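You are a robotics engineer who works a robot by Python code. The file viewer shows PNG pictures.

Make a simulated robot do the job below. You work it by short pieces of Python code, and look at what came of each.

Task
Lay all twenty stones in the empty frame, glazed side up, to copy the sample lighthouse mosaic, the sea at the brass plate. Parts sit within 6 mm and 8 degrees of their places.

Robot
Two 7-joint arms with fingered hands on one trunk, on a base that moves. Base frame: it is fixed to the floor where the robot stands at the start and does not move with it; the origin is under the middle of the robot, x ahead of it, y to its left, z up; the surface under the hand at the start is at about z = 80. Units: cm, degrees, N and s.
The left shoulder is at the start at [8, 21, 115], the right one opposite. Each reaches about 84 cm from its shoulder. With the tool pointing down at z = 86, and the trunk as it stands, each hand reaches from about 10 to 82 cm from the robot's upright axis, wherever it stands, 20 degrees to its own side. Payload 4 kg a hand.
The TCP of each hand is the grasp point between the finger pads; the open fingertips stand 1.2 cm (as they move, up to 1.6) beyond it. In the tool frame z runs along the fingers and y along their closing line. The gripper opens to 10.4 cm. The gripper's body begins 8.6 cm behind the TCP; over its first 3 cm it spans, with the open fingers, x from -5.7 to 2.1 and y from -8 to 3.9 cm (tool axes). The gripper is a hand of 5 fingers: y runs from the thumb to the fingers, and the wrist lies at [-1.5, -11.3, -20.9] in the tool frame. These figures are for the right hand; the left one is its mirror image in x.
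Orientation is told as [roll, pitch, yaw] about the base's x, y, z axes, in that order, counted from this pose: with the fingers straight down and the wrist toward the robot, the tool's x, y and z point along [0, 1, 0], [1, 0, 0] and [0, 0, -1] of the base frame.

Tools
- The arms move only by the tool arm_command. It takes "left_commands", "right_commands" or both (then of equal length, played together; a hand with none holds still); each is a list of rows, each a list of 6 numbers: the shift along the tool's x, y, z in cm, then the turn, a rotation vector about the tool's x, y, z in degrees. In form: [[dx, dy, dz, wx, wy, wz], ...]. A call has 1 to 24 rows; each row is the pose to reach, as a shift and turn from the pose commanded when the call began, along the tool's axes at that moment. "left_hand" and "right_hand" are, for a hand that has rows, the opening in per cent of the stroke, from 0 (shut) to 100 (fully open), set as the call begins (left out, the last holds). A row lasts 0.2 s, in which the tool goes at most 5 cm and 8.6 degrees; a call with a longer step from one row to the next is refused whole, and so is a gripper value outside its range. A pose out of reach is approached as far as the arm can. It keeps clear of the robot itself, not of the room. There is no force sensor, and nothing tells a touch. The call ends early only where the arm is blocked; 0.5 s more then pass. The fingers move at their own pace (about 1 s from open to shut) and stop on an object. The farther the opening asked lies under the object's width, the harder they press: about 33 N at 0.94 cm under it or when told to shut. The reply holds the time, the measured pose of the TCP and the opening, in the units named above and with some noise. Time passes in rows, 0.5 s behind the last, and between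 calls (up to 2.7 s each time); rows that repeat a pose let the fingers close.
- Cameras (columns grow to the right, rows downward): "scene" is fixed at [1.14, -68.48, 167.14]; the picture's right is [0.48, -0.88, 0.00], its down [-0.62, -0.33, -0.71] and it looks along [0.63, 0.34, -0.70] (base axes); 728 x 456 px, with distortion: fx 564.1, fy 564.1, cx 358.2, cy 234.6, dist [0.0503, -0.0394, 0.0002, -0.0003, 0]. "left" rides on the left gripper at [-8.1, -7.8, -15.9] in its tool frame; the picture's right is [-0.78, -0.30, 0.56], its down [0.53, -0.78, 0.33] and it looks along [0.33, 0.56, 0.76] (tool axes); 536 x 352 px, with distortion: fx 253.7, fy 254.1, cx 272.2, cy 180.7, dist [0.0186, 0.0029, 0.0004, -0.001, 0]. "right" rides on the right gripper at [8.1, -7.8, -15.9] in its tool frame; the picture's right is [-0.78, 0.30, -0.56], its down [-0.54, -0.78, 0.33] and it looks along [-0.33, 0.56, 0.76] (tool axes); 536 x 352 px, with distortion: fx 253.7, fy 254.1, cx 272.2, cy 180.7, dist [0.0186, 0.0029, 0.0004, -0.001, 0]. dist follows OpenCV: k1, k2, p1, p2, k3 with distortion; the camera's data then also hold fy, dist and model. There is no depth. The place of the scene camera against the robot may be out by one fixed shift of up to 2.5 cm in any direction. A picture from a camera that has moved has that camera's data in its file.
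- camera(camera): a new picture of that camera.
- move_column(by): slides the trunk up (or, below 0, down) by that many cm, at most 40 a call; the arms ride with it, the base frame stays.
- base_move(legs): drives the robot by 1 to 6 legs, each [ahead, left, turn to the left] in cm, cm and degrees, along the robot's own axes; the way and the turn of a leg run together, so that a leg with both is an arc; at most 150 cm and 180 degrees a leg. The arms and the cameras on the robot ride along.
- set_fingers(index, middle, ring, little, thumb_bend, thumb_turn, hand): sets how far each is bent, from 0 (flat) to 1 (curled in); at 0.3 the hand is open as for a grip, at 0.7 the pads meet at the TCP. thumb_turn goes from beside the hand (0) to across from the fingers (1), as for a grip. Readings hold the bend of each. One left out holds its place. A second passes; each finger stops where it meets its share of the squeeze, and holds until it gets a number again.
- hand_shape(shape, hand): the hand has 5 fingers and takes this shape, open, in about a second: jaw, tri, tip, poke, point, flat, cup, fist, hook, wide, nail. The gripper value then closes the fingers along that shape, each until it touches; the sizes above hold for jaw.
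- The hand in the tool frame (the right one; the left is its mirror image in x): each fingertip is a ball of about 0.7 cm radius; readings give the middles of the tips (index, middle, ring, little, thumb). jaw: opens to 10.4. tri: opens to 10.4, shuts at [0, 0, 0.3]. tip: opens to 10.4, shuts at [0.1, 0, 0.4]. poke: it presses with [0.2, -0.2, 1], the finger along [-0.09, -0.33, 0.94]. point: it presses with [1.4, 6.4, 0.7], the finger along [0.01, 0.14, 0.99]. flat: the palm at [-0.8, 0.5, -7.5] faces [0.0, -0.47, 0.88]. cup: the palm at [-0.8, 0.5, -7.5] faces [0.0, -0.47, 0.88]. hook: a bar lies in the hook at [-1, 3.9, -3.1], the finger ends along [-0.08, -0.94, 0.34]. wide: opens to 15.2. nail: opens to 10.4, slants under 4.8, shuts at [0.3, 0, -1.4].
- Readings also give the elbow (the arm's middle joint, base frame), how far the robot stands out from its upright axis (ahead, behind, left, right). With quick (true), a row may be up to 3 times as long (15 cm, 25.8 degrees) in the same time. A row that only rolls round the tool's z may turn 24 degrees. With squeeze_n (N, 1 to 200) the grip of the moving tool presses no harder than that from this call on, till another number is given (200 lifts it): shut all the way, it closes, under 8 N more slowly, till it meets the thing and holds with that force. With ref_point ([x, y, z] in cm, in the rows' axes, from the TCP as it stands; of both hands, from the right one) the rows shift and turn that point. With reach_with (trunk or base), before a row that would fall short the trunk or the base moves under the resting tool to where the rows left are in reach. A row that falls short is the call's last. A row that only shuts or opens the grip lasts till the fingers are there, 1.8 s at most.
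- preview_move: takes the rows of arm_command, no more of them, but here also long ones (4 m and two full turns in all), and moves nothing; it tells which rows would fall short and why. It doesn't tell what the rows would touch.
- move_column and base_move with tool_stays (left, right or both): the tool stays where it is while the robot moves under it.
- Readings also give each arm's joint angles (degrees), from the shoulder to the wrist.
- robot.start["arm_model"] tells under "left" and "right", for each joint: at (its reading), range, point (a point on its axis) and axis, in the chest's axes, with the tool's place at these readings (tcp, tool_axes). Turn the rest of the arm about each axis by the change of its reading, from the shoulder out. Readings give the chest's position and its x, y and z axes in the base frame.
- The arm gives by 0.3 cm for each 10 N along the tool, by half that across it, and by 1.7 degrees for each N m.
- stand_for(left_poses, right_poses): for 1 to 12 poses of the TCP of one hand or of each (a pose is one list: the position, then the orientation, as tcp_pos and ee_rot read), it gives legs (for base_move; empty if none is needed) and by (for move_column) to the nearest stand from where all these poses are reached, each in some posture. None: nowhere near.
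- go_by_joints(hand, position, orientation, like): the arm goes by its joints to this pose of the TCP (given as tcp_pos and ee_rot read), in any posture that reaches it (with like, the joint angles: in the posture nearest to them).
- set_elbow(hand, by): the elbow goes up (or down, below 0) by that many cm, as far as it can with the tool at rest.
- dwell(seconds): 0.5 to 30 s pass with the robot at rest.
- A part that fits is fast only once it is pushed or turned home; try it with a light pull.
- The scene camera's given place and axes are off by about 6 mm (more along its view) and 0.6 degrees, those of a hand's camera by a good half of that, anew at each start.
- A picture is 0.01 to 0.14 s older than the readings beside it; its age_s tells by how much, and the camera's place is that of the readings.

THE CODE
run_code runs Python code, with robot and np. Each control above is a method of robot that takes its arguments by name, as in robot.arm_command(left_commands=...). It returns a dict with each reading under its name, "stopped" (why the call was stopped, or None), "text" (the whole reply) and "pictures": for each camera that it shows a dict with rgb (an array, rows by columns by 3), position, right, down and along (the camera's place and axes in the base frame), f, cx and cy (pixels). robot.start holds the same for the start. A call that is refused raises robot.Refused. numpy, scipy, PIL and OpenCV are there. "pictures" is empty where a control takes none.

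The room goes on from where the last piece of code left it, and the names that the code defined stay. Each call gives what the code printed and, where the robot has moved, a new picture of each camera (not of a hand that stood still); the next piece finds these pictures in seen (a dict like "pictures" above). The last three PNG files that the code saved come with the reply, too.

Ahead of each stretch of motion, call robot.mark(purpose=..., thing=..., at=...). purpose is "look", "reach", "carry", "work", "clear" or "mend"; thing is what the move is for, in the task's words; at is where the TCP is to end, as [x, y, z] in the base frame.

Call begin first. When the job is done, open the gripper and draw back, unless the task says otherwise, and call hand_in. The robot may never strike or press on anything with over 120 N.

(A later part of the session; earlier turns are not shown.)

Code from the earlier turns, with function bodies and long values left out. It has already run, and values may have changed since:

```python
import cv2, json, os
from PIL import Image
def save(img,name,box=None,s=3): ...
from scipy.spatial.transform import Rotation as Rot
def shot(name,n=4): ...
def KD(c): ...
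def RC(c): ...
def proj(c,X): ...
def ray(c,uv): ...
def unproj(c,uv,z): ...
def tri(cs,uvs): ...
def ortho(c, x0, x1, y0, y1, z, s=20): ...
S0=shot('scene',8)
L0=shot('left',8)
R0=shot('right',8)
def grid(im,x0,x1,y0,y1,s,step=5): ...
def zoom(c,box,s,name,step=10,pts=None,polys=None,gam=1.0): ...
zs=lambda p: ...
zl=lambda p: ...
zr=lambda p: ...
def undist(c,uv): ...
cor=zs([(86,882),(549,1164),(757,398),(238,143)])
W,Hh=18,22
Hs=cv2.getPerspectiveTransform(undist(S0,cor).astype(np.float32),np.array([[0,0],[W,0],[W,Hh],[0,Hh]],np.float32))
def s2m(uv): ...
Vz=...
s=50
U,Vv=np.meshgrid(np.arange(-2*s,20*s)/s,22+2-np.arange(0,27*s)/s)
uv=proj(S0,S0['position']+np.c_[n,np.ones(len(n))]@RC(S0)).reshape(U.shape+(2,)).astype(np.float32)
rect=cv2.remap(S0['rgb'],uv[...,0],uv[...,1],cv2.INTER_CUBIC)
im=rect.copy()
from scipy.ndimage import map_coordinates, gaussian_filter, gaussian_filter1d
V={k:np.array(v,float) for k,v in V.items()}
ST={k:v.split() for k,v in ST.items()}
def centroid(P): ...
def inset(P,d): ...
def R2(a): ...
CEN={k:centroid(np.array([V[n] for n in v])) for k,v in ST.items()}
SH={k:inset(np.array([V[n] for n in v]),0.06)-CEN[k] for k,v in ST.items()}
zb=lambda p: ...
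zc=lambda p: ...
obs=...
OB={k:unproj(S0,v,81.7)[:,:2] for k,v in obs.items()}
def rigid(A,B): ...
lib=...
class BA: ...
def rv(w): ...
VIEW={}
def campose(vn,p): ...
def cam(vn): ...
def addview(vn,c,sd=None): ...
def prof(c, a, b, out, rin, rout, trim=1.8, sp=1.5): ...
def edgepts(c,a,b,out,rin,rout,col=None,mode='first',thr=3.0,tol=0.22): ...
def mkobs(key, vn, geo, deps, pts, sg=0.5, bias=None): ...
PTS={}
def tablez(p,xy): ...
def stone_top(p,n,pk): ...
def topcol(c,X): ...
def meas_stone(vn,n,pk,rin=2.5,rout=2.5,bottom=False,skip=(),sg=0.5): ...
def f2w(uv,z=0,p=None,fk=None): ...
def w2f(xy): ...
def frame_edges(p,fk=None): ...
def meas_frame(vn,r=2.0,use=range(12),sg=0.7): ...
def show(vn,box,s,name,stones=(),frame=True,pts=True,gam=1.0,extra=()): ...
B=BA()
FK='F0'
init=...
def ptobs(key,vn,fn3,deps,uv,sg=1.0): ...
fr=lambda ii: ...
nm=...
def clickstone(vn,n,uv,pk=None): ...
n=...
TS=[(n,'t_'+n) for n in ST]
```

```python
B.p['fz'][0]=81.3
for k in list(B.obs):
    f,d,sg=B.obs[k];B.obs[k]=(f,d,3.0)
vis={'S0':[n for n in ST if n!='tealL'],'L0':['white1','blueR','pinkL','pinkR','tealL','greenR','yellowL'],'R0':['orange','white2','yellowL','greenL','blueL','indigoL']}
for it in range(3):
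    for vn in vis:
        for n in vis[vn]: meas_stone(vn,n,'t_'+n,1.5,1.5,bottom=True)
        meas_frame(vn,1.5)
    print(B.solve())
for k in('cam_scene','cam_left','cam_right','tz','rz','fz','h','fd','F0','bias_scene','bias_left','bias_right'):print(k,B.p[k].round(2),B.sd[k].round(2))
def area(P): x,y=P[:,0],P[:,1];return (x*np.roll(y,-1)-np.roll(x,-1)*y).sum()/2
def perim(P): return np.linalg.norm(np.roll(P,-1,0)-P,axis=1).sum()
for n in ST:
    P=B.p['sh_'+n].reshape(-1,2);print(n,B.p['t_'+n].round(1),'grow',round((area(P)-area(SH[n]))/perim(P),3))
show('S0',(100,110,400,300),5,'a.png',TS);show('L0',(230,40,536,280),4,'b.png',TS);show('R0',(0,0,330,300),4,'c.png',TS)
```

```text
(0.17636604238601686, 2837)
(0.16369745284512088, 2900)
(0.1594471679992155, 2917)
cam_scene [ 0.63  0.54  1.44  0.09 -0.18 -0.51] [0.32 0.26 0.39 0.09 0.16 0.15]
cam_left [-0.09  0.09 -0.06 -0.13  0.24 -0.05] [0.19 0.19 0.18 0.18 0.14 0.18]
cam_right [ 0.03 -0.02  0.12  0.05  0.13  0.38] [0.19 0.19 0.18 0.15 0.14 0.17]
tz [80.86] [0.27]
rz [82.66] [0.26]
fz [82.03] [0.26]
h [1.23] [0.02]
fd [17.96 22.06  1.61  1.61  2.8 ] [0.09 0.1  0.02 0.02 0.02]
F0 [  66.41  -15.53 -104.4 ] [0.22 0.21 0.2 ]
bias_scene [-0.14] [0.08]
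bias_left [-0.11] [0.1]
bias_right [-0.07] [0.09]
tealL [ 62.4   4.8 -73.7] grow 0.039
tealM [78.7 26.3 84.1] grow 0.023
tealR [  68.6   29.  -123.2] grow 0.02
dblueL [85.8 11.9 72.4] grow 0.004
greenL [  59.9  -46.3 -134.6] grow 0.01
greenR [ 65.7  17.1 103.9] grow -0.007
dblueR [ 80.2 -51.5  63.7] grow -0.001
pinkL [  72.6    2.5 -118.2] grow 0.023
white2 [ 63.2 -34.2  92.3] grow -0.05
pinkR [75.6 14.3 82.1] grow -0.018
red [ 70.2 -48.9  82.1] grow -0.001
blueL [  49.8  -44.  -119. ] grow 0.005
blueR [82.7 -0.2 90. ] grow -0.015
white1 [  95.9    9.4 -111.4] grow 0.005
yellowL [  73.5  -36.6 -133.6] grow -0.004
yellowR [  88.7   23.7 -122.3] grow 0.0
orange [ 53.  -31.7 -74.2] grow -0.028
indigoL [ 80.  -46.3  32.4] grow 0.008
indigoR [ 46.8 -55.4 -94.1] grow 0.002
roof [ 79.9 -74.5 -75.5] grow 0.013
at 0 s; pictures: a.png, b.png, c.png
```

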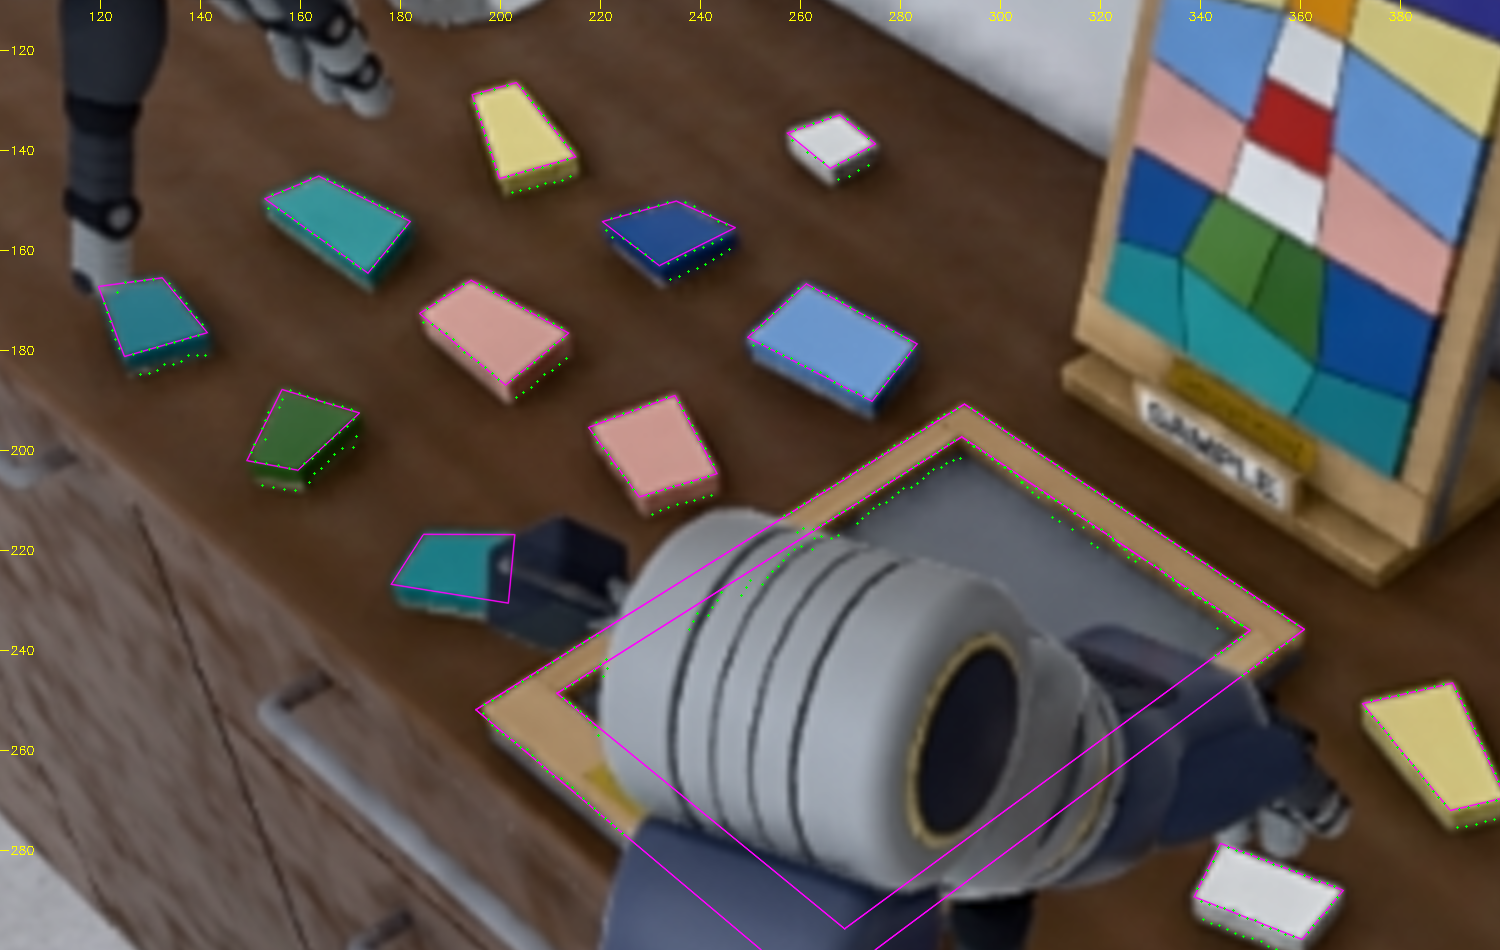

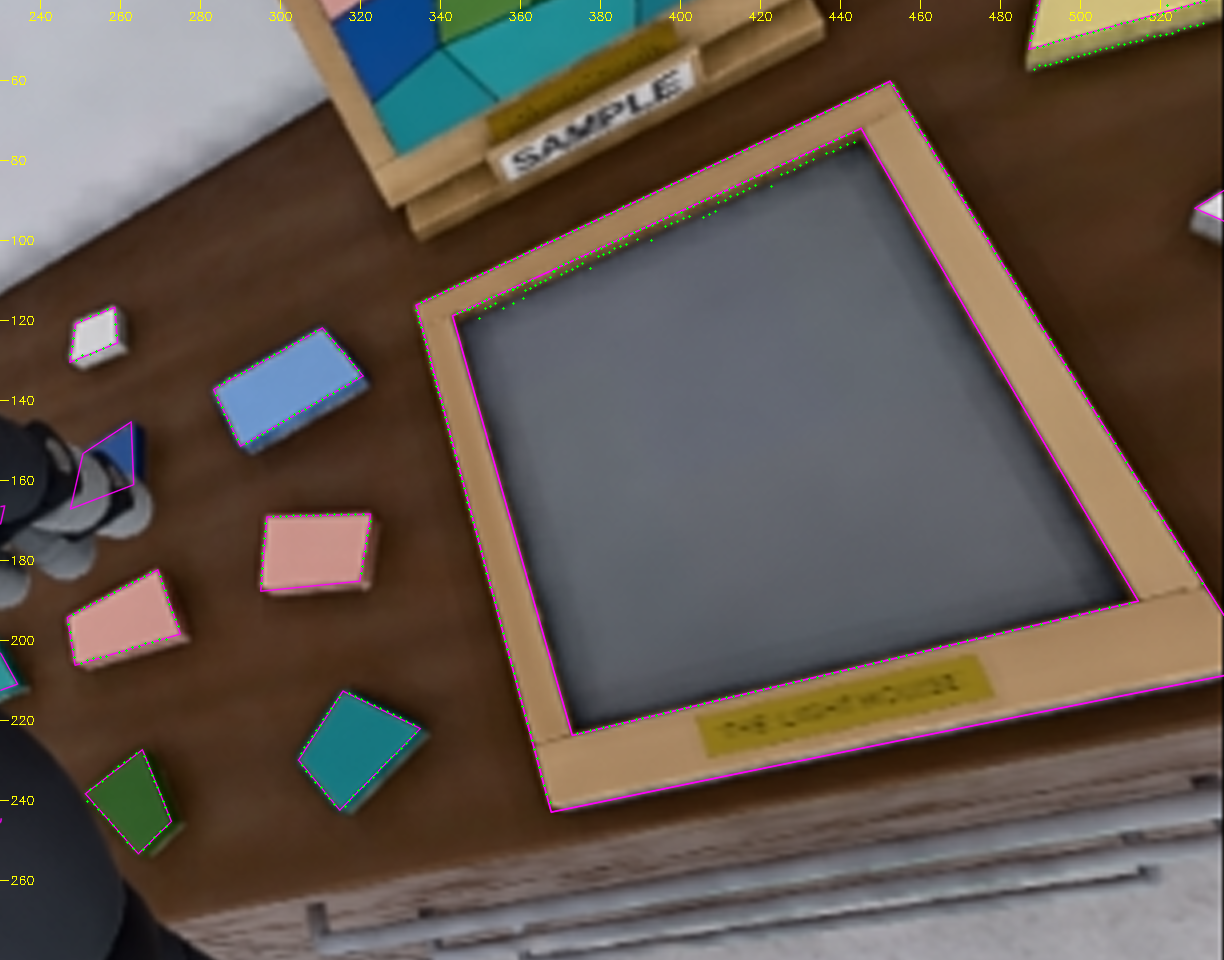

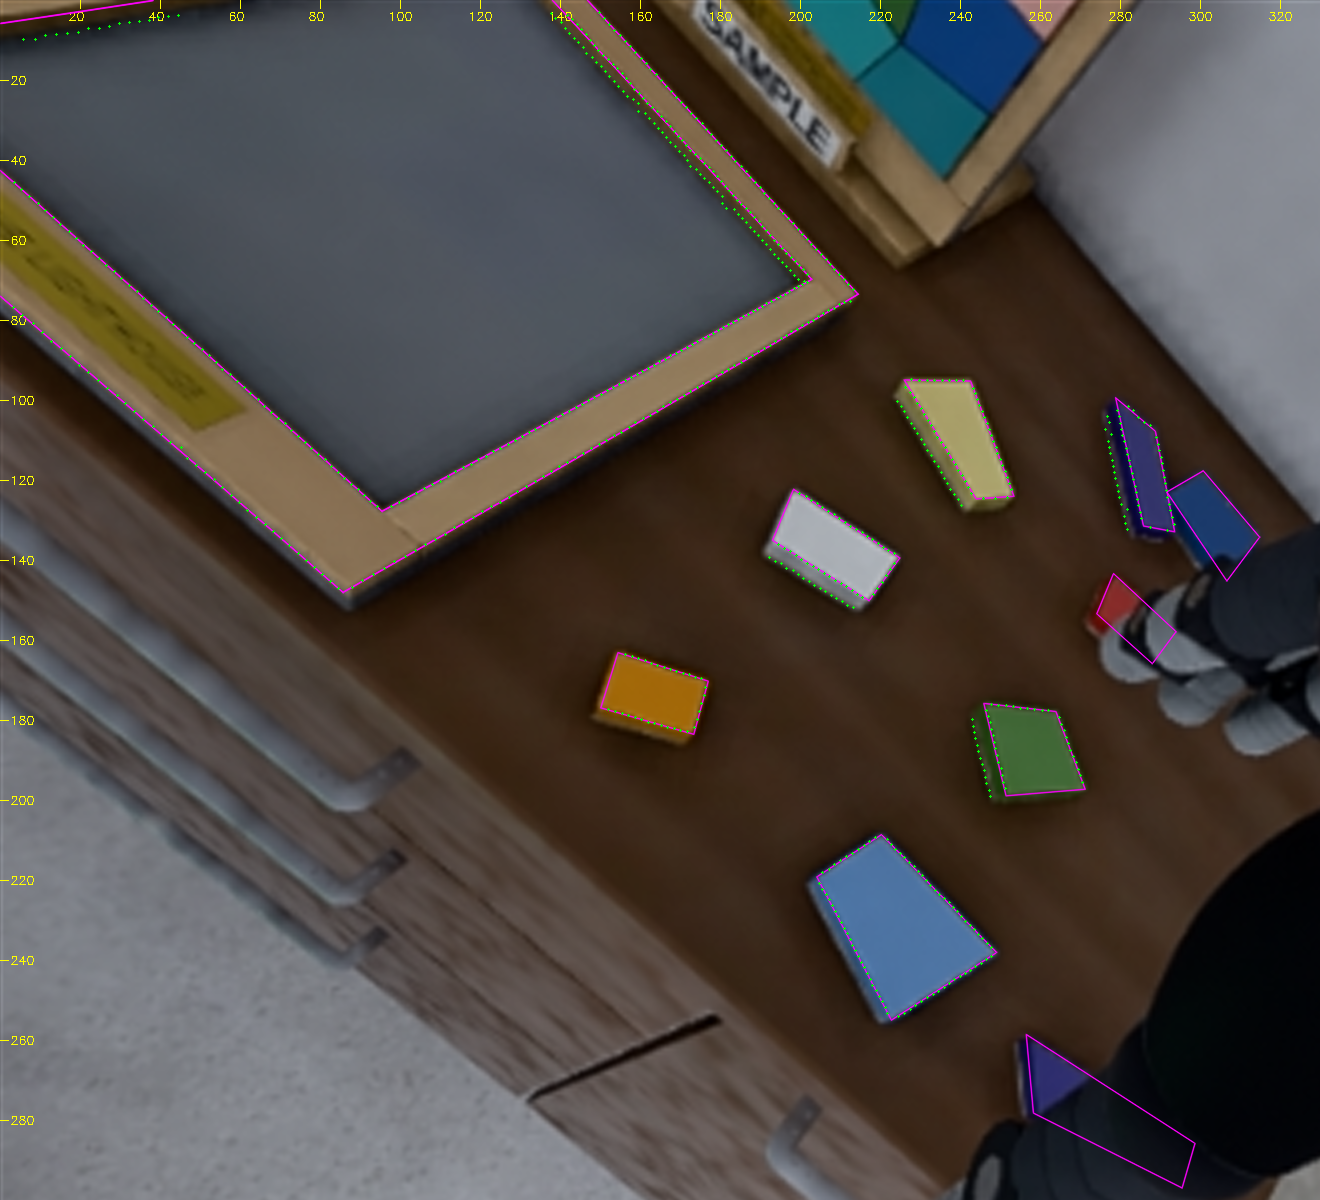

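```python
AM=robot.start['arm_model']
RT0=np.array([[0,1,0],[1,0,0],[0,0,-1.]]).T
def Rtool(rpy): return Rot.from_euler('xyz',rpy,degrees=True).as_matrix()@RT0
def rpy_of(Rm): return Rot.from_matrix(Rm@RT0.T).as_euler('xyz',degrees=True)
KIN={h:dict(at=np.array(m['at']),rg=np.array(m['range']),pt=np.array(m['point']),ax=np.array(m['axis'])/np.linalg.norm(m['axis'],axis=1,keepdims=True),tcp=np.array(m['tcp']),R=np.array(m['tool_axes']).T) for h,m in AM.items()}
def fk(h,q):
    m=KIN[h];Rm=np.eye(3);t=np.zeros(3);P=[];A=[]
    for i in range(7):
        P.append(Rm@m['pt'][i]+t);A.append(Rm@m['ax'][i])
        Ri=rv(m['ax'][i]*(q[i]-m['at'][i]));t=t+Rm@(m['pt'][i]-Ri@m['pt'][i]);Rm=Rm@Ri
    return Rm@m['tcp']+t,Rm@m['R'],np.array(P),np.array(A)
def ik(h,p,Rm,q0,it=60,mar=4,center=0.0):
    m=KIN[h];q=np.array(q0,float);lo=m['rg'][:,0]+mar;hi=m['rg'][:,1]-mar
    for _ in range(it):
        t,Rc,P,A=fk(h,q);e=np.r_[p-t,Rot.from_matrix(Rm@Rc.T).as_rotvec()*25]
        if np.linalg.norm(e)<0.03 and (_>3 or center==0): return q,True
        J=np.r_[np.cross(A,t-P).T,A.T*25];w=np.ones(7)
        for k in range(3):
            Jw=J*w;Ji=Jw.T@np.linalg.inv(Jw@Jw.T+1.0*np.eye(6));dq=np.degrees(Ji@e)*w
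            if center and _<4:
                u=(q-(lo+hi)/2)/((hi-lo)/2);dq+=(np.eye(7)-Ji@Jw)@(-center*u**5*w)
            bad=((q>=hi)&(dq>0))|((q<=lo)&(dq<0))
            if not (bad&(w>0)).any():break
            w[bad]=0
        dq*=min(1,20/np.abs(dq).max());q=np.clip(q+dq,lo,hi)
    return q,False
def sweep(h,p,q0,sgn):
    q=q0;out=[]
    for yaw in range(0,sgn*271,sgn*10):
        q2,ok=ik(h,np.array(p,float),Rtool([0,0,yaw]),q,it=30,center=8)
        if not ok:break
        q=q2;out.append((yaw,q.round(),fk(h,q)[2][3].round()))
    return out
qr=KIN['right']['at']
for dz in(-31,-40,-22):
  for p in([42,0],[50,0],[60,0],[45,-22],[60,-25],[65,-35],[45,-40]):
    q,ok=ik('right',np.array(p+[dz],float),Rtool([0,0,0]),qr,center=8)
    a=sweep('right',p+[dz],q,1);b=sweep('right',p+[dz],q,-1)
    print(dz,p,ok,q.round(),a[-1] if a else None,b[-1] if b else None)
```

```text
-31 [42, 0] True [  16.   40.  -76.  109.    7. -100.   65.] (230, array([ -10.,   85., -105.,   54.,  104., -111., -165.]), array([ 37., -17.,  -2.])) (-80, array([  -9.,   85., -105.,   74.,   79., -110.,  164.]), array([ 38., -18.,  -2.]))
-31 [50, 0] True [ 14.  48. -70.  94.  14. -91.  61.] (180, array([ -15.,   81., -100.,   15.,  117., -111., -148.]), array([ 37., -15.,  -4.])) (-120, array([ -21.,   85., -113.,   28.,  101., -111.,  167.]), array([ 36., -12.,  -2.]))
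-31 [60, 0] True [  7.  58. -64.  71.  21. -78.  54.] (110, array([ -7.,  77., -56.,  10.,  91., -88., -99.]), array([ 37., -19.,  -8.])) (-80, array([ -28.,   76.,  -50.,   13.,   15., -102.,  116.]), array([34., -9., -9.]))
-31 [45, -22] True [ 68.  27. -75. 117.  18. -86.  19.] (210, array([  26.,   85., -105.,   67.,   99., -111., -168.]), array([ 34., -36.,  -2.])) (-200, array([ -26.,   85.,  105.,   61., -103., -110.,  164.]), array([34., -6., -2.]))
-31 [60, -25] True [ 44.  49. -60.  82.  31. -72.  20.] (100, array([  23.,   75.,  -59.,   18.,   92.,  -96., -107.]), array([ 33., -34.,  -9.])) (-130, array([  -1.,   79.,  -71.,    8.,   45., -110.,  137.]), array([ 37., -22.,  -6.]))
-31 [65, -35] True [ 43.  57. -53.  61.  42. -64.   2.] (60, array([ 29.,  76., -45.,  12.,  81., -80., -86.]), array([ 32., -36.,  -9.])) (-100, array([  9.,  74., -44.,  17.,   6., -95., 103.]), array([ 36., -27., -10.]))
-31 [45, -40] True [ 81.  33. -57. 102.  39. -82. -12.] (170, array([  45.,   85., -107.,   47.,  105., -111., -168.]), array([ 28., -43.,  -2.])) (-210, array([   5.,   84.,  105.,   43., -108., -111.,  161.]), array([ 38., -21.,  -2.]))
-40 [42, 0] True [ 21.  20. -74. 100. -11. -84.  56.] (220, array([ -13.,   71.,  -98.,   42.,   93., -106., -163.]), array([ 36., -16.,  -9.])) (-150, array([ -54.,   68.,   89.,   40.,  -86., -109.,  162.]), array([ 22.,   3., -11.]))
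-40 [50, 0] True [ 15.  36. -71.  86.   3. -78.  59.] (160, array([ -16.,   70.,  -71.,    6.,   93., -101., -140.]), array([ 35., -15., -11.])) (-120, array([ -36.,   66.,   21.,   10.,  -37., -109.,  151.]), array([ 29.,  -5., -14.]))
-40 [60, 0] True [  5.  49. -65.  63.  14. -66.  55.] (90, array([  0.,  64., -57.,  24.,  88., -69., -81.]), array([ 34., -23., -14.])) (-70, array([-30.,  68., -45.,  10.,   8., -88., 113.]), array([ 32.,  -9., -13.]))
-40 [45, -22] True [ 95.   2. -90. 107.   4. -71.  -4.] (200, array([  24.,   73., -105.,   55.,   93., -104., -166.]), array([ 33., -34.,  -8.])) (-190, array([ -25.,   70.,   98.,   51.,  -91., -107.,  161.]), array([ 32.,  -7., -10.]))
-40 [60, -25] True [ 44.  41. -62.  74.  25. -59.  17.] (90, array([  22.,   67.,  -56.,   13.,   89.,  -84., -107.]), array([ 32., -33., -13.])) (-110, array([  -2.,   62.,  -30.,   20.,   -4., -100.,  122.]), array([ 33., -21., -15.]))
-40 [65, -35] True [ 41.  51. -55.  52.  40. -51.  -2.] (50, array([ 28.,  68., -44.,   8.,  81., -67., -86.]), array([ 31., -35., -12.])) (-90, array([  8.,  66., -42.,  14.,   1., -80., 100.]), array([ 34., -26., -14.]))
-40 [45, -40] True [ 86.  22. -61.  93.  34. -70. -23.] (160, array([  42.,   69.,  -91.,   33.,   88., -108., -167.]), array([ 27., -41., -10.])) (-210, array([   9.,   68.,   86.,   32.,  -82., -110.,  167.]), array([ 35., -23., -11.]))
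-22 [42, 0] True [  14.   66.  -76.  112.   33. -108.   79.] (230, array([ -12.,  103., -117.,   58.,  124., -111., -167.]), array([ 37., -17.,   8.])) (-100, array([ -19.,  114., -134.,   68.,  125., -100.,  168.]), array([ 34., -13.,  13.]))
-22 [50, 0] True [  12.   64.  -67.   98.   28. -100.   64.] (170, array([  -8.,   93., -109.,   27.,  135., -111., -133.]), array([ 38., -18.,   2.])) (-120, array([ -24.,  102., -143.,   34.,  132., -111.,  164.]), array([ 35., -10.,   8.]))
-22 [60, 0] True [  7.  69. -63.  75.  31. -87.  53.] (110, array([ -3.,  84., -57.,  18.,  93., -94., -89.]), array([ 37., -21.,  -4.])) (-80, array([ -23.,   85.,  -71.,   21.,   38., -111.,  116.]), array([ 36., -11.,  -3.]))
-22 [45, -22] True [ 58.  49. -65. 121.  35. -98.  33.] (200, array([  26.,  102., -111.,   68.,  121., -111., -163.]), array([ 33., -35.,   7.])) (-130, array([  13.,  120., -139.,   77.,  130.,  -94.,  168.]), array([ 32., -28.,  16.]))
-22 [60, -25] True [ 42.  61. -57.  85.  39. -82.  23.] (110, array([  19.,   86.,  -63.,   11.,   96., -108., -113.]), array([ 35., -32.,  -3.])) (-130, array([   0.,   95., -138.,   18.,  114., -111.,  138.]), array([ 37., -22.,   4.]))
-22 [65, -35] True [ 43.  66. -50.  65.  46. -74.   5.] (60, array([ 32.,  82., -46.,  20.,  82., -87., -77.]), array([ 32., -38.,  -5.])) (-100, array([  12.,   82.,  -55.,   24.,   18., -105.,  100.]), array([ 36., -29.,  -5.]))
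-22 [45, -40] True [ 77.  48. -51. 105.  49. -92.  -2.] (160, array([  44.,  102., -122.,   48.,  132., -111., -163.]), array([ 27., -42.,   7.])) (-160, array([  40.,  109., -129.,   62.,  120., -105.,  168.]), array([ 28., -40.,  11.]))
at 0 s; pictures: none, as the robot has not moved
```

```python
zoom(S0,(0,200,380,456),3.5,'a.png',20,gam=0.7);zoom(R0,(0,100,320,352),4,'b.png',20,gam=0.7);zoom(L0,(0,0,536,352),2.6,'c.png',20,gam=0.7)
```

```text
at 0 s; pictures: a.png, b.png, c.png
```

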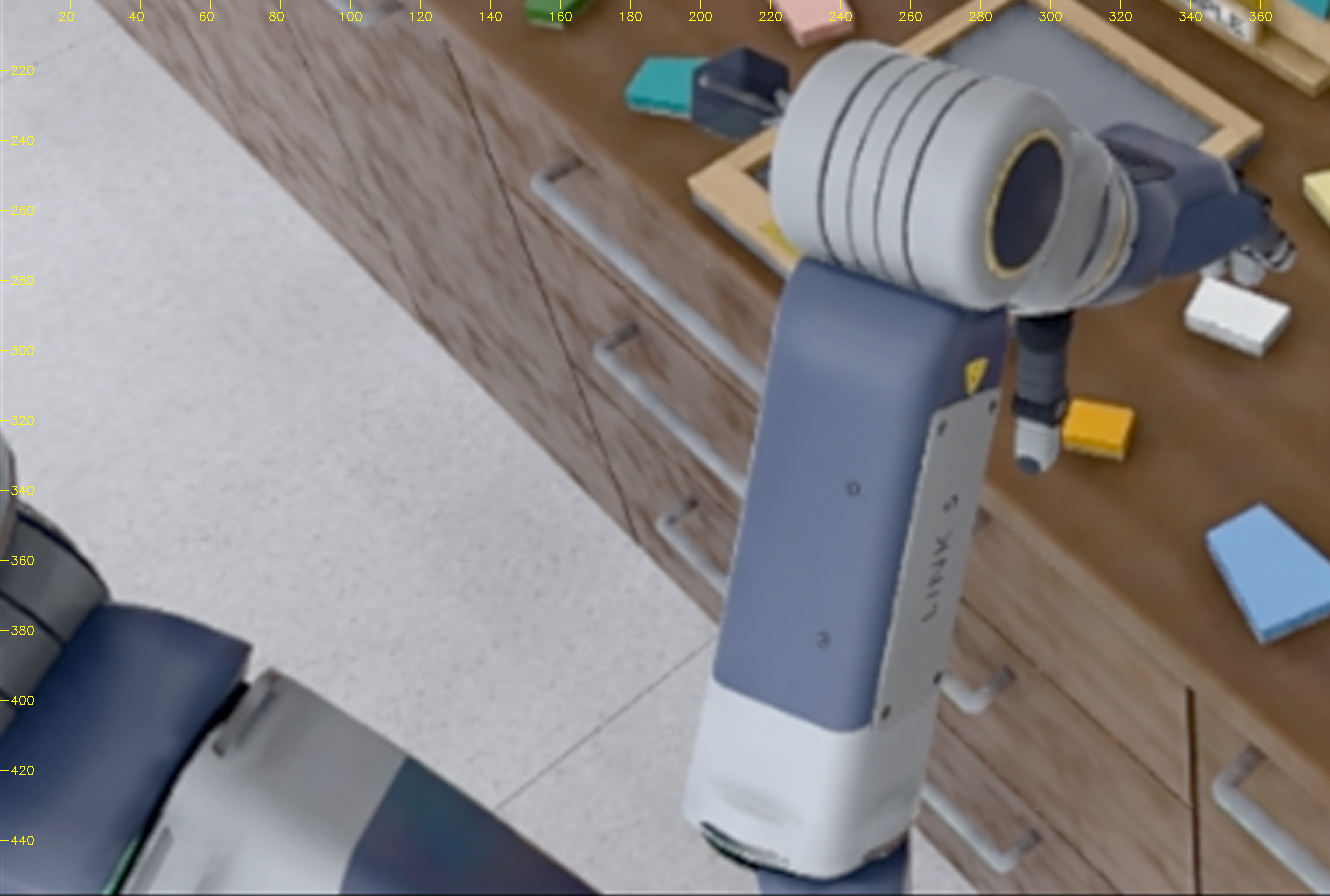

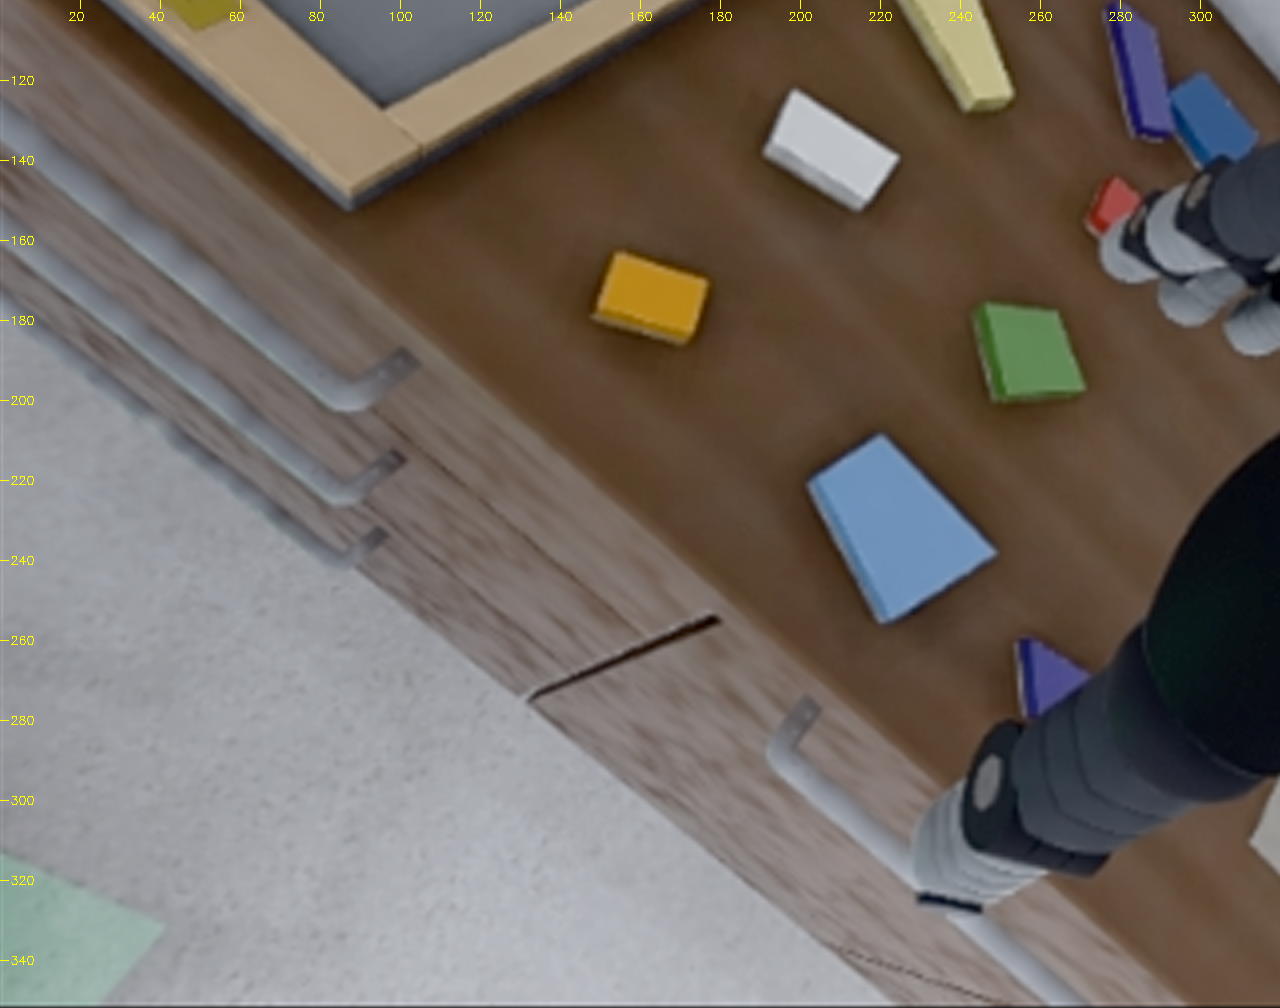

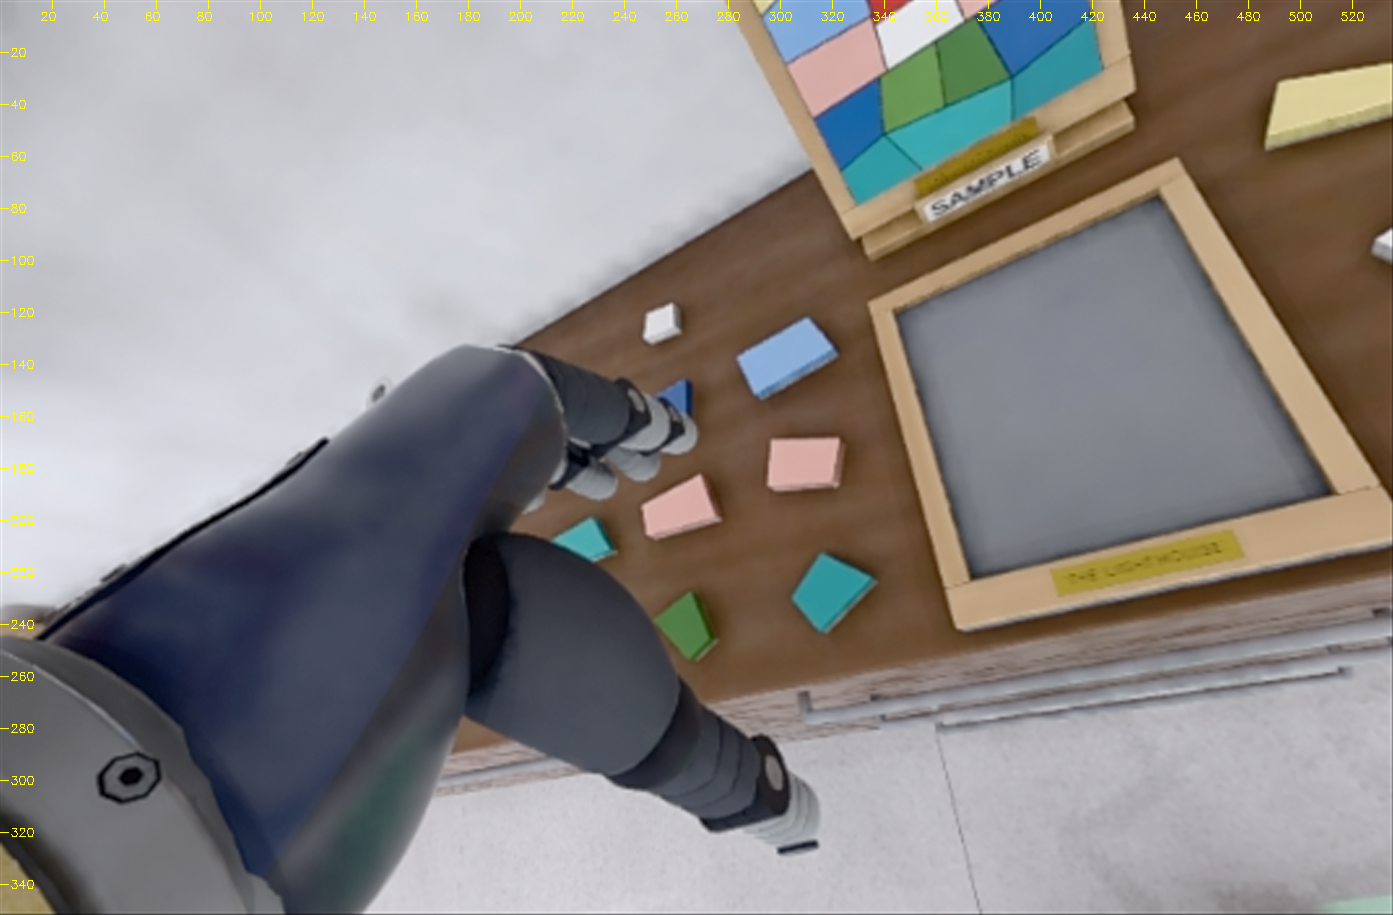

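```python
cS,cL,cR=cam('S0'),cam('L0'),cam('R0')
def DL(X):
    X=np.atleast_2d(X);q=w2f(X);return np.c_[q[:,1]-11,9-q[:,0],X[:,2]].round(1)
for z in(0,10,20,30,40):
    print(z,unproj(cR,[(41,331),(0,313),(25,351)],z)[:,:2].round(1).tolist(),unproj(cL,[(508,349),(535,345)],z)[:,:2].round(1).tolist())
a3=lambda p:np.array(p)/3.5+[0,200];b3=lambda p:np.array(p)/4+[0,100]
print('handles',DL(tri([cS,cR],[a3((975,705)),b3((350,400))])),DL(tri([cS,cR],[a3((1003,862)),b3((343,495))])),DL(tri([cS,cL],[a3((537,180)),np.array((808,715))/2.6])),DL(tri([cS,cR],[a3((1218,790)),b3((775,757))])))
print('edge',DL(unproj(cR,[b3((400,305)),b3((750,610))],80.8)),DL(unproj(cL,np.array([(700,703),(1300,578)])/2.6,80.8)))
print('floor edge',DL(unproj(cR,[b3((530,700)),b3((820,945))],0)),DL(unproj(cS,[a3((640,545)),a3((240,140))],0)))
print('wall',DL(unproj(cS,[(420,200),(600,300),(720,371)],80.8)),DL(unproj(cL,np.array([(810,170),(520,345)])/2.6,80.8)))
def onD(c,uv,Dv):
    d=ray(c,uv);n=np.r_[R2(B.p[FK][2])[:,1],0];p0=f2w([9,11+Dv]);return c['position']+d*(((p0-c['position'])@n)/(d@n))[:,None]
for Dv in(32,20,10,0,-5): print('cupboard',Dv,DL(onD(cS,[(424,77),(726,203),(255,0)],Dv)).tolist())
K_,D_=KD(S0);ok,rv_,tv_=cv2.solvePnP(np.array([[0,0,0],[17.9,0,0],[17.9,21.9,0],[0,21.9,0]],float),cor,K_,D_,flags=cv2.SOLVEPNP_IPPE)
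Rm=RC(cS).T@cv2.Rodrigues(rv_)[0];t=RC(cS).T@tv_.ravel()+cS['position']
print('sample',DL(np.array([t,t+Rm[:,0]*18,t+Rm[:,1]*23.6,t-Rm[:,1]*2.8])))
print('stand',DL(unproj(cS,[(313,187),(376,227),(414,198)],80.8)))
print('candles',DL(unproj(cS,[(195,107),(155,93)],80.8)),DL(onD(cS,[(184,61),(141,48)],22)))
print('cloth',DL(unproj(cS,[(567,335),(472,446)],80.8)))
print('robot',DL([0,0,0]))
for n in ST: print(n,DL(np.r_[B.p['t_'+n][:2],0])[0,:2],round((B.p['F0'][2]-B.p['t_'+n][2]+180)%360-180))
```

```text
0 [[23.6, -27.7], [25.1, -15.6], [18.2, -27.5]] [[26.7, -11.3], [26.0, -18.4]]
10 [[24.6, -28.1], [26.0, -16.9], [19.7, -27.9]] [[28.2, -11.1], [27.5, -17.6]]
20 [[25.7, -28.5], [26.9, -18.3], [21.2, -28.3]] [[29.6, -10.9], [29.1, -16.9]]
30 [[26.7, -28.8], [27.8, -19.7], [22.7, -28.7]] [[31.1, -10.7], [30.6, -16.1]]
40 [[27.7, -29.2], [28.7, -21.1], [24.1, -29.0]] [[32.6, -10.5], [32.1, -15.4]]
handles [[-10.7  -6.6  40.9]] [[-11.8  -7.8  20.1]] [[-16.3  25.6  73.9]] [[-16.7 -35.   74.8]]
edge [[-14.8 -13.9  80.8]
 [-14.8 -29.5  80.8]] [[-14.8  31.3  80.8]
 [-14.3  -6.4  80.8]]
floor edge [[-11.9 -30.9   0. ]
 [-12.5 -70.2   0. ]] [[-10.2  50.4   0. ]
 [-10.  131.1   0. ]]
wall [[ 31.9 -11.2  80.8]
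 [ 32.8 -54.4  80.8]
 [ 32.3 -76.3  80.8]] [[31.9 13.2 80.8]
 [31.5 53.6 80.8]]
cupboard 32 [[32.0, -8.9, 110.8], [32.0, -63.9, 111.7], [32.0, 41.9, 111.1]]
cupboard 20 [[20.0, -17.6, 118.9], [20.0, -64.4, 119.7], [20.0, 25.7, 119.2]]
cupboard 10 [[10.0, -24.8, 125.7], [10.0, -64.9, 126.3], [10.0, 12.2, 125.9]]
cupboard 0 [[-0.0, -32.0, 132.4], [-0.0, -65.3, 133.0], [-0.0, -1.3, 132.6]]
cupboard -5 [[-5.0, -35.6, 135.8], [-5.0, -65.6, 136.3], [-5.0, -8.0, 136.0]]
sample [[ 20.8   9.8  84.4]
 [ 20.9  -8.2  84.3]
 [ 28.1   9.8 106.8]
 [ 19.9   9.8  81.7]]
stand [[18.2  9.9 80.8]
 [18.3 -9.9 80.8]
 [31.5 -9.8 80.8]]
candles [[19.5 58.4 80.8]
 [15.9 72.5 80.8]] [[22.  63.2 91.7]
 [22.  86.3 87.3]]
cloth [[ 21.1 -53.8  80.8]
 [ -7.9 -53.4  80.8]]
robot [[-68.2  -1.5   0. ]]
tealL [-9.  18.7] -31
tealM [ 1.5 43.6] 171
tealR [-9.  43.6] 19
dblueL [11.9 31.4] -177
greenL [  1.4 -31.4] 30
greenR [-8.8 31.4] 152
dblueR [ 22.3 -31.4] -168
pinkL [ 1.5 19. ] 14
white2 [  1.5 -18.9] 163
pinkR [ 1.5 31.1] 174
red [ 11.9 -31.3] 174
blueL [ -9.  -31.7] 15
blueR [12.  18.9] 166
white1 [22.4 31.5] 7
yellowL [ 12.1 -18.6] 29
yellowR [11.9 43.6] 18
orange [ -9. -19.] -30
indigoL [ 20.8 -26.4] -137
indigoR [ -9.  -43.5] -10
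roof [ 27.7 -53.8] -29
at 0 s; pictures: none, as the robot has not moved
```

```python
lib2=r'''
RD={k:v for k,v in robot.start.items() if k not in('pictures','text','arm_model')} if 'RD' not in globals() else RD
LOG=[] if 'LOG' not in globals() else LOG
def upd(r):
    global LAST
    LAST=r
    RD.update({k:v for k,v in r.items() if k not in('pictures','text')});LOG.append({k:v for k,v in r.items() if k not in('pictures',)})
    if r.get('stopped'): print('STOPPED',r['stopped'],r['text'][:400])
    return r
def pose(h): return np.array(RD[h+'_tcp_pos'],float),Rtool(RD[h+'_ee_rot'])
YAW={'left':0.,'right':0.} if 'YAW' not in globals() else YAW
def yaw_now(h):
    y=rpy_of(pose(h)[1])[2];return YAW[h]+(y-YAW[h]+180)%360-180
def head(): return RD['robot x, y, heading'][2]
def torows(h,ps,Rs):
    p0,R0=pose(h);return [np.r_[R0.T@(p-p0),Rot.from_matrix(R0.T@Rm).as_rotvec(degrees=True)].round(4).tolist() for p,Rm in zip(ps,Rs)]
def ramp(n,a=0.25):
    t=(np.arange(n)+0.5)/n;v=np.minimum(1,np.minimum(t,1-t)/a*0.75+0.25) if a>0 else np.ones(n);return np.cumsum(v)/v.sum()
def path(h,p1,yaw1,tilt1=(0,0),zc=None,vmax=4.2,wmax=8.3,n=None,up=0.0,dn=0.0,a=0.2):
    # rises straight by 'up', arcs at height zc, comes down straight by 'dn'
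    p0,R0=pose(h);p1=np.array(p1,float);y0=yaw_now(h);t0=rpy_of(R0)[:2]
    s=np.linspace(0,1,400);e=s*s*(3-2*s)
    if zc is None: P=p0+s[:,None]*(p1-p0);f=s
    else:
        f=0.5*e+0.5*s;P=p0+f[:,None]*(p1-p0);za,zb=p0[2]+up,p1[2]+dn
        w=min(0.45,max(0.15,7/(np.linalg.norm((p1-p0)[:2])+1e-6)))
        g=lambda u:np.sin(np.clip(u,0,1)*np.pi/2)
        zl=za+f*(zb-za);zc_=np.maximum(zc,zl);P[:,2]=zl+(zc_-zl)*np.minimum(g(s/w),g((1-s)/w))
        A=np.linspace(0,1,30)[:,None]
        P=np.r_[p0+A*[0,0,up],P,p1+(1-A)*[0,0,dn]];f=np.r_[np.zeros(30),f,np.ones(30)]
    Y=y0+f*(yaw1-y0);T=t0+f[:,None]*(np.array(tilt1)-t0)
    c=np.r_[0,np.cumsum(np.maximum(np.linalg.norm(np.diff(P,axis=0),axis=1)/vmax,np.hypot(np.diff(Y),np.linalg.norm(np.diff(T,axis=0),axis=1))/wmax)+1e-9)]
    if n is None:
        n=max(1,int(np.ceil(c[-1])))
        while np.diff(np.r_[0,ramp(n,a)]).max()*c[-1]>1.0:n+=1
        if 24<n and c[-1]<=24:
            n=24
            while a>0 and np.diff(np.r_[0,ramp(n,a)]).max()*c[-1]>1.0:a=max(0,a-0.01)
    u=ramp(n,a)*c[-1];I=lambda x:np.interp(u,c,x)
    return np.c_[I(P[:,0]),I(P[:,1]),I(P[:,2]),I(T[:,0]),I(T[:,1]),I(Y)]
def play(tr,grip=None,sq=None,preview=False,**kw):
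    # tr: {hand: rows of [x,y,z,roll,pitch,yaw]}
    n=max(len(v) for v in tr.values());tr={h:np.r_[v,np.repeat(v[-1:],n-len(v),0)] for h,v in ((h,np.array(v,float)) for h,v in tr.items())}
    if preview:
        ii=np.unique(np.round(np.linspace(0,n-1,min(n,24))).astype(int))
        return robot.preview_move(**{h+'_commands':torows(h,v[ii,:3],[Rtool(x) for x in v[ii,3:]]) for h,v in tr.items()})['text']
    base={h:pose(h) for h in tr};k=int(np.ceil(n/24));ed=np.round(np.linspace(0,n,k+1)).astype(int)
    for j in range(k):
        a={}
        for h,v in tr.items():
            p0,R0=base[h];v=v[ed[j]:ed[j+1]]
            a[h+'_commands']=[np.r_[R0.T@(x[:3]-p0),Rot.from_matrix(R0.T@Rtool(x[3:])).as_rotvec(degrees=True)].round(4).tolist() for x in v]
            base[h]=(v[-1,:3],Rtool(v[-1,3:]))
            if grip and h in grip and j==0:a[h+'_hand']=float(grip[h])
        if sq is not None and j==0:a['squeeze_n']=sq
        r=upd(robot.arm_command(**a,**kw))
        for h,v in tr.items():YAW[h]=v[ed[j+1]-1,5]
        if r.get('stopped'):break
    for h,v in tr.items():
        p,Rm=pose(h);print(h,'at',p.round(2),rpy_of(Rm).round(1),'err',(p-v[-1,:3]).round(2),Rot.from_matrix(Rm@Rtool(v[-1,3:]).T).as_rotvec(degrees=True).round(2),'w',RD[h+'_grip_width'],'rows',n)
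    return r
def rel(h,rows,grip=None,sq=None):
    a={h+'_commands':[list(map(float,x)) for x in rows]}
    if grip is not None:a[h+'_hand']=float(grip)
    if sq is not None:a['squeeze_n']=sq
    return upd(robot.arm_command(**a))
def tips(h):
    p,Rm=pose(h);return np.array(RD[h+'_fingertips'])@Rm.T+p
'''
exec(lib2)
tr=path('left',[41.5,17.5,93],31)
print(len(tr),play({'left':tr},preview=True))
robot.mark(purpose='reach',thing='teal sea stone, bottom left',at=[41.5,17.5,93])
r=upd(robot.hand_shape(shape='tri',hand='left'));print(r['left_fingertips'],r['left_bend'],r['left_grip_width'])
r=play({'left':tr},grip={'left':58});print(r['text'])
```

```text
8 every row is in reach
left fingertips at the last pose, as now bent (base frame): [[46.7, 20.1, 92.8], [45.9, 21.6, 92.7], [45.1, 23.1, 93.0], [44.0, 24.2, 94.9], [36.3, 14.5, 92.8]]
[[-0.8, 5.82, 0.33], [1.0, 5.9, 0.36], [2.52, -0.87, -5.04], [3.57, -0.91, -5.58], [-0.04, -5.87, 0.27]] [0.31, 0.3, 0.92, 0.92, 0.3, 0.97] 10.21
left at [41.26 17.62 93.34] [-0.1  0.1 30.9] err [-0.24  0.12  0.34] [-0.14  0.03 -0.1 ] w 5.98 rows 8
t: 3.5
left_tcp_pos: [41.26, 17.62, 93.34]
left_ee_rot: [-0.1, 0.1, 30.9]
left_grip_width: 5.98
left_shape: tri
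left_bend: [0.47, 0.47, 0.95, 0.96, 0.48, 1.0]
left_fingertips: [[-0.87, 3.69, 0.36], [0.89, 3.72, 0.38], [2.45, -0.72, -5.51], [3.64, -0.79, -6.17], [-0.02, -3.78, 0.3]]
left_joint angles: [43.7, 93.7, -93.1, 125.4, -123.1, 99.2, -68.8]
left_elbow: [28.6, 42.98, 116.84]
right_tcp_pos: [43.57, -40.11, 103.31]
right_ee_rot: [0.1, 0.1, 0.1]
right_grip_width: 10.36
right_shape: jaw
right_bend: [0.3, 0.3, 0.3, 0.3, 0.3, 0.97]
right_fingertips: [[0.58, 5.78, 0.32], [-1.1, 5.9, 0.34], [-2.74, 5.93, -0.05], [-4.33, 5.7, -1.88], [-0.03, -5.9, 0.21]]
right_joint angles: [71.7, 63.5, -38.3, 105.8, 61.0, -106.1, 5.9]
right_elbow: [15.16, -46.23, 99.87]
left joints allow a turn about the tool's z of: [70.0, -230.0]
trunk travel left (down, up): [-52.5, 31.5]
robot x, y, heading: [-0.1, -0.26, -0.0]
stands out: [51.2, 27.0, 49.4, 52.9]
chest position: [0.23, 0.01, 114.78]
chest axes: [[1.0, 0.0, -0.0022], [0.0, 1.0, 0.0005], [0.0022, -0.0005, 1.0]]
at 3 s; pictures: scene, left
```

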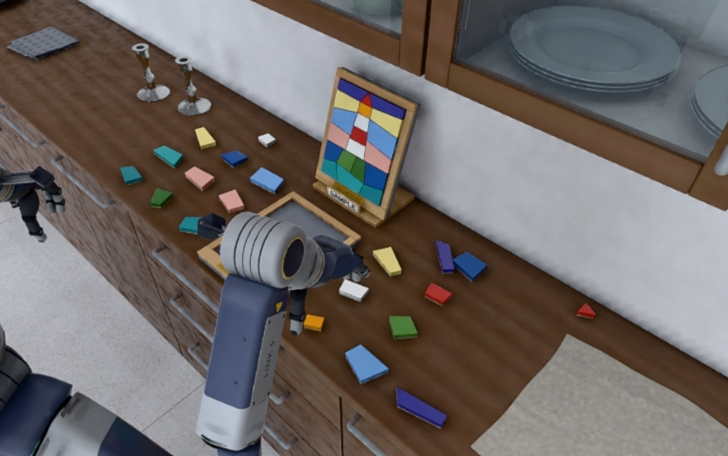

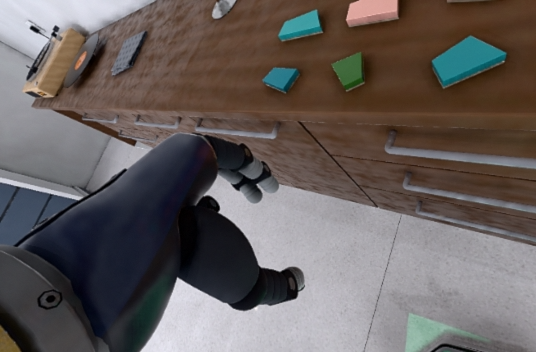

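```python
L1=shot('left',4);addview('L1',L1)
for it in range(3):
    for n in('tealL','greenR','tealR','tealM','pinkR'): meas_stone('L1',n,'t_'+n,3 if it==0 else 1.5,3 if it==0 else 1.5,bottom=True)
    print(B.solve(hub=1.5 if it==0 else .35))
for k in('cam_scene','cam_left','cam_right','tz','rz','fz','h','fd','F0','v_L1'):print(k,B.p[k].round(2),B.sd[k].round(2))
c=cam('L1');cL=cam('L0');cS=cam('S0')
for z in(0,10,20,30): print(z,unproj(c,[(410,313),(450,344),(485,345),(425,351)],z)[:,:2].round(1).tolist())
print('handles',DL(tri([cS,c],[a3((537,180)),(388,149)])),DL(tri([cS,c],[a3((600,350)),(406,186)])),DL(tri([cS,c],[a3((665,523)),(418,211)])))
zoom(L1,(360,270,536,352),6,'a.png');show('L1',(240,0,536,120),5,'b.png',TS)
```

```text
(0.19850375729714226, 3233)
(0.17847723451767222, 3319)
(0.17039337549304973, 3325)
cam_scene [ 1.02  0.58  1.13  0.03 -0.32 -0.53] [0.26 0.25 0.3  0.09 0.14 0.14]
cam_left [-0.11 -0.01 -0.13 -0.26  0.28 -0.06] [0.17 0.16 0.17 0.14 0.13 0.17]
cam_right [0.09 0.16 0.2  0.07 0.1  0.31] [0.17 0.16 0.17 0.15 0.14 0.16]
tz [80.69] [0.22]
rz [82.42] [0.22]
fz [81.8] [0.22]
h [1.14] [0.01]
fd [18.07 22.14  1.61  1.62  2.8 ] [0.07 0.07 0.02 0.02 0.02]
F0 [  66.4   -15.59 -104.31] [0.18 0.18 0.19]
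v_L1 [-0.01 -0.02 -0.01  0.06 -0.03 -0.03] [0.04 0.04 0.04 0.08 0.09 0.08]
0 [[29.5, 20.1], [23.3, 9.4], [25.5, 0.9], [19.4, 16.2]]
10 [[30.4, 18.9], [24.7, 9.1], [26.7, 1.4], [21.2, 15.3]]
20 [[31.2, 17.7], [26.1, 8.9], [27.9, 2.0], [22.9, 14.5]]
30 [[32.1, 16.5], [27.6, 8.7], [29.1, 2.5], [24.7, 13.6]]
handles [[-16.5  25.8  73.5]] [[-16.4  25.8  56.2]] [[-16.2  25.9  34.5]]
at 3 s; pictures: a.png, b.png
```

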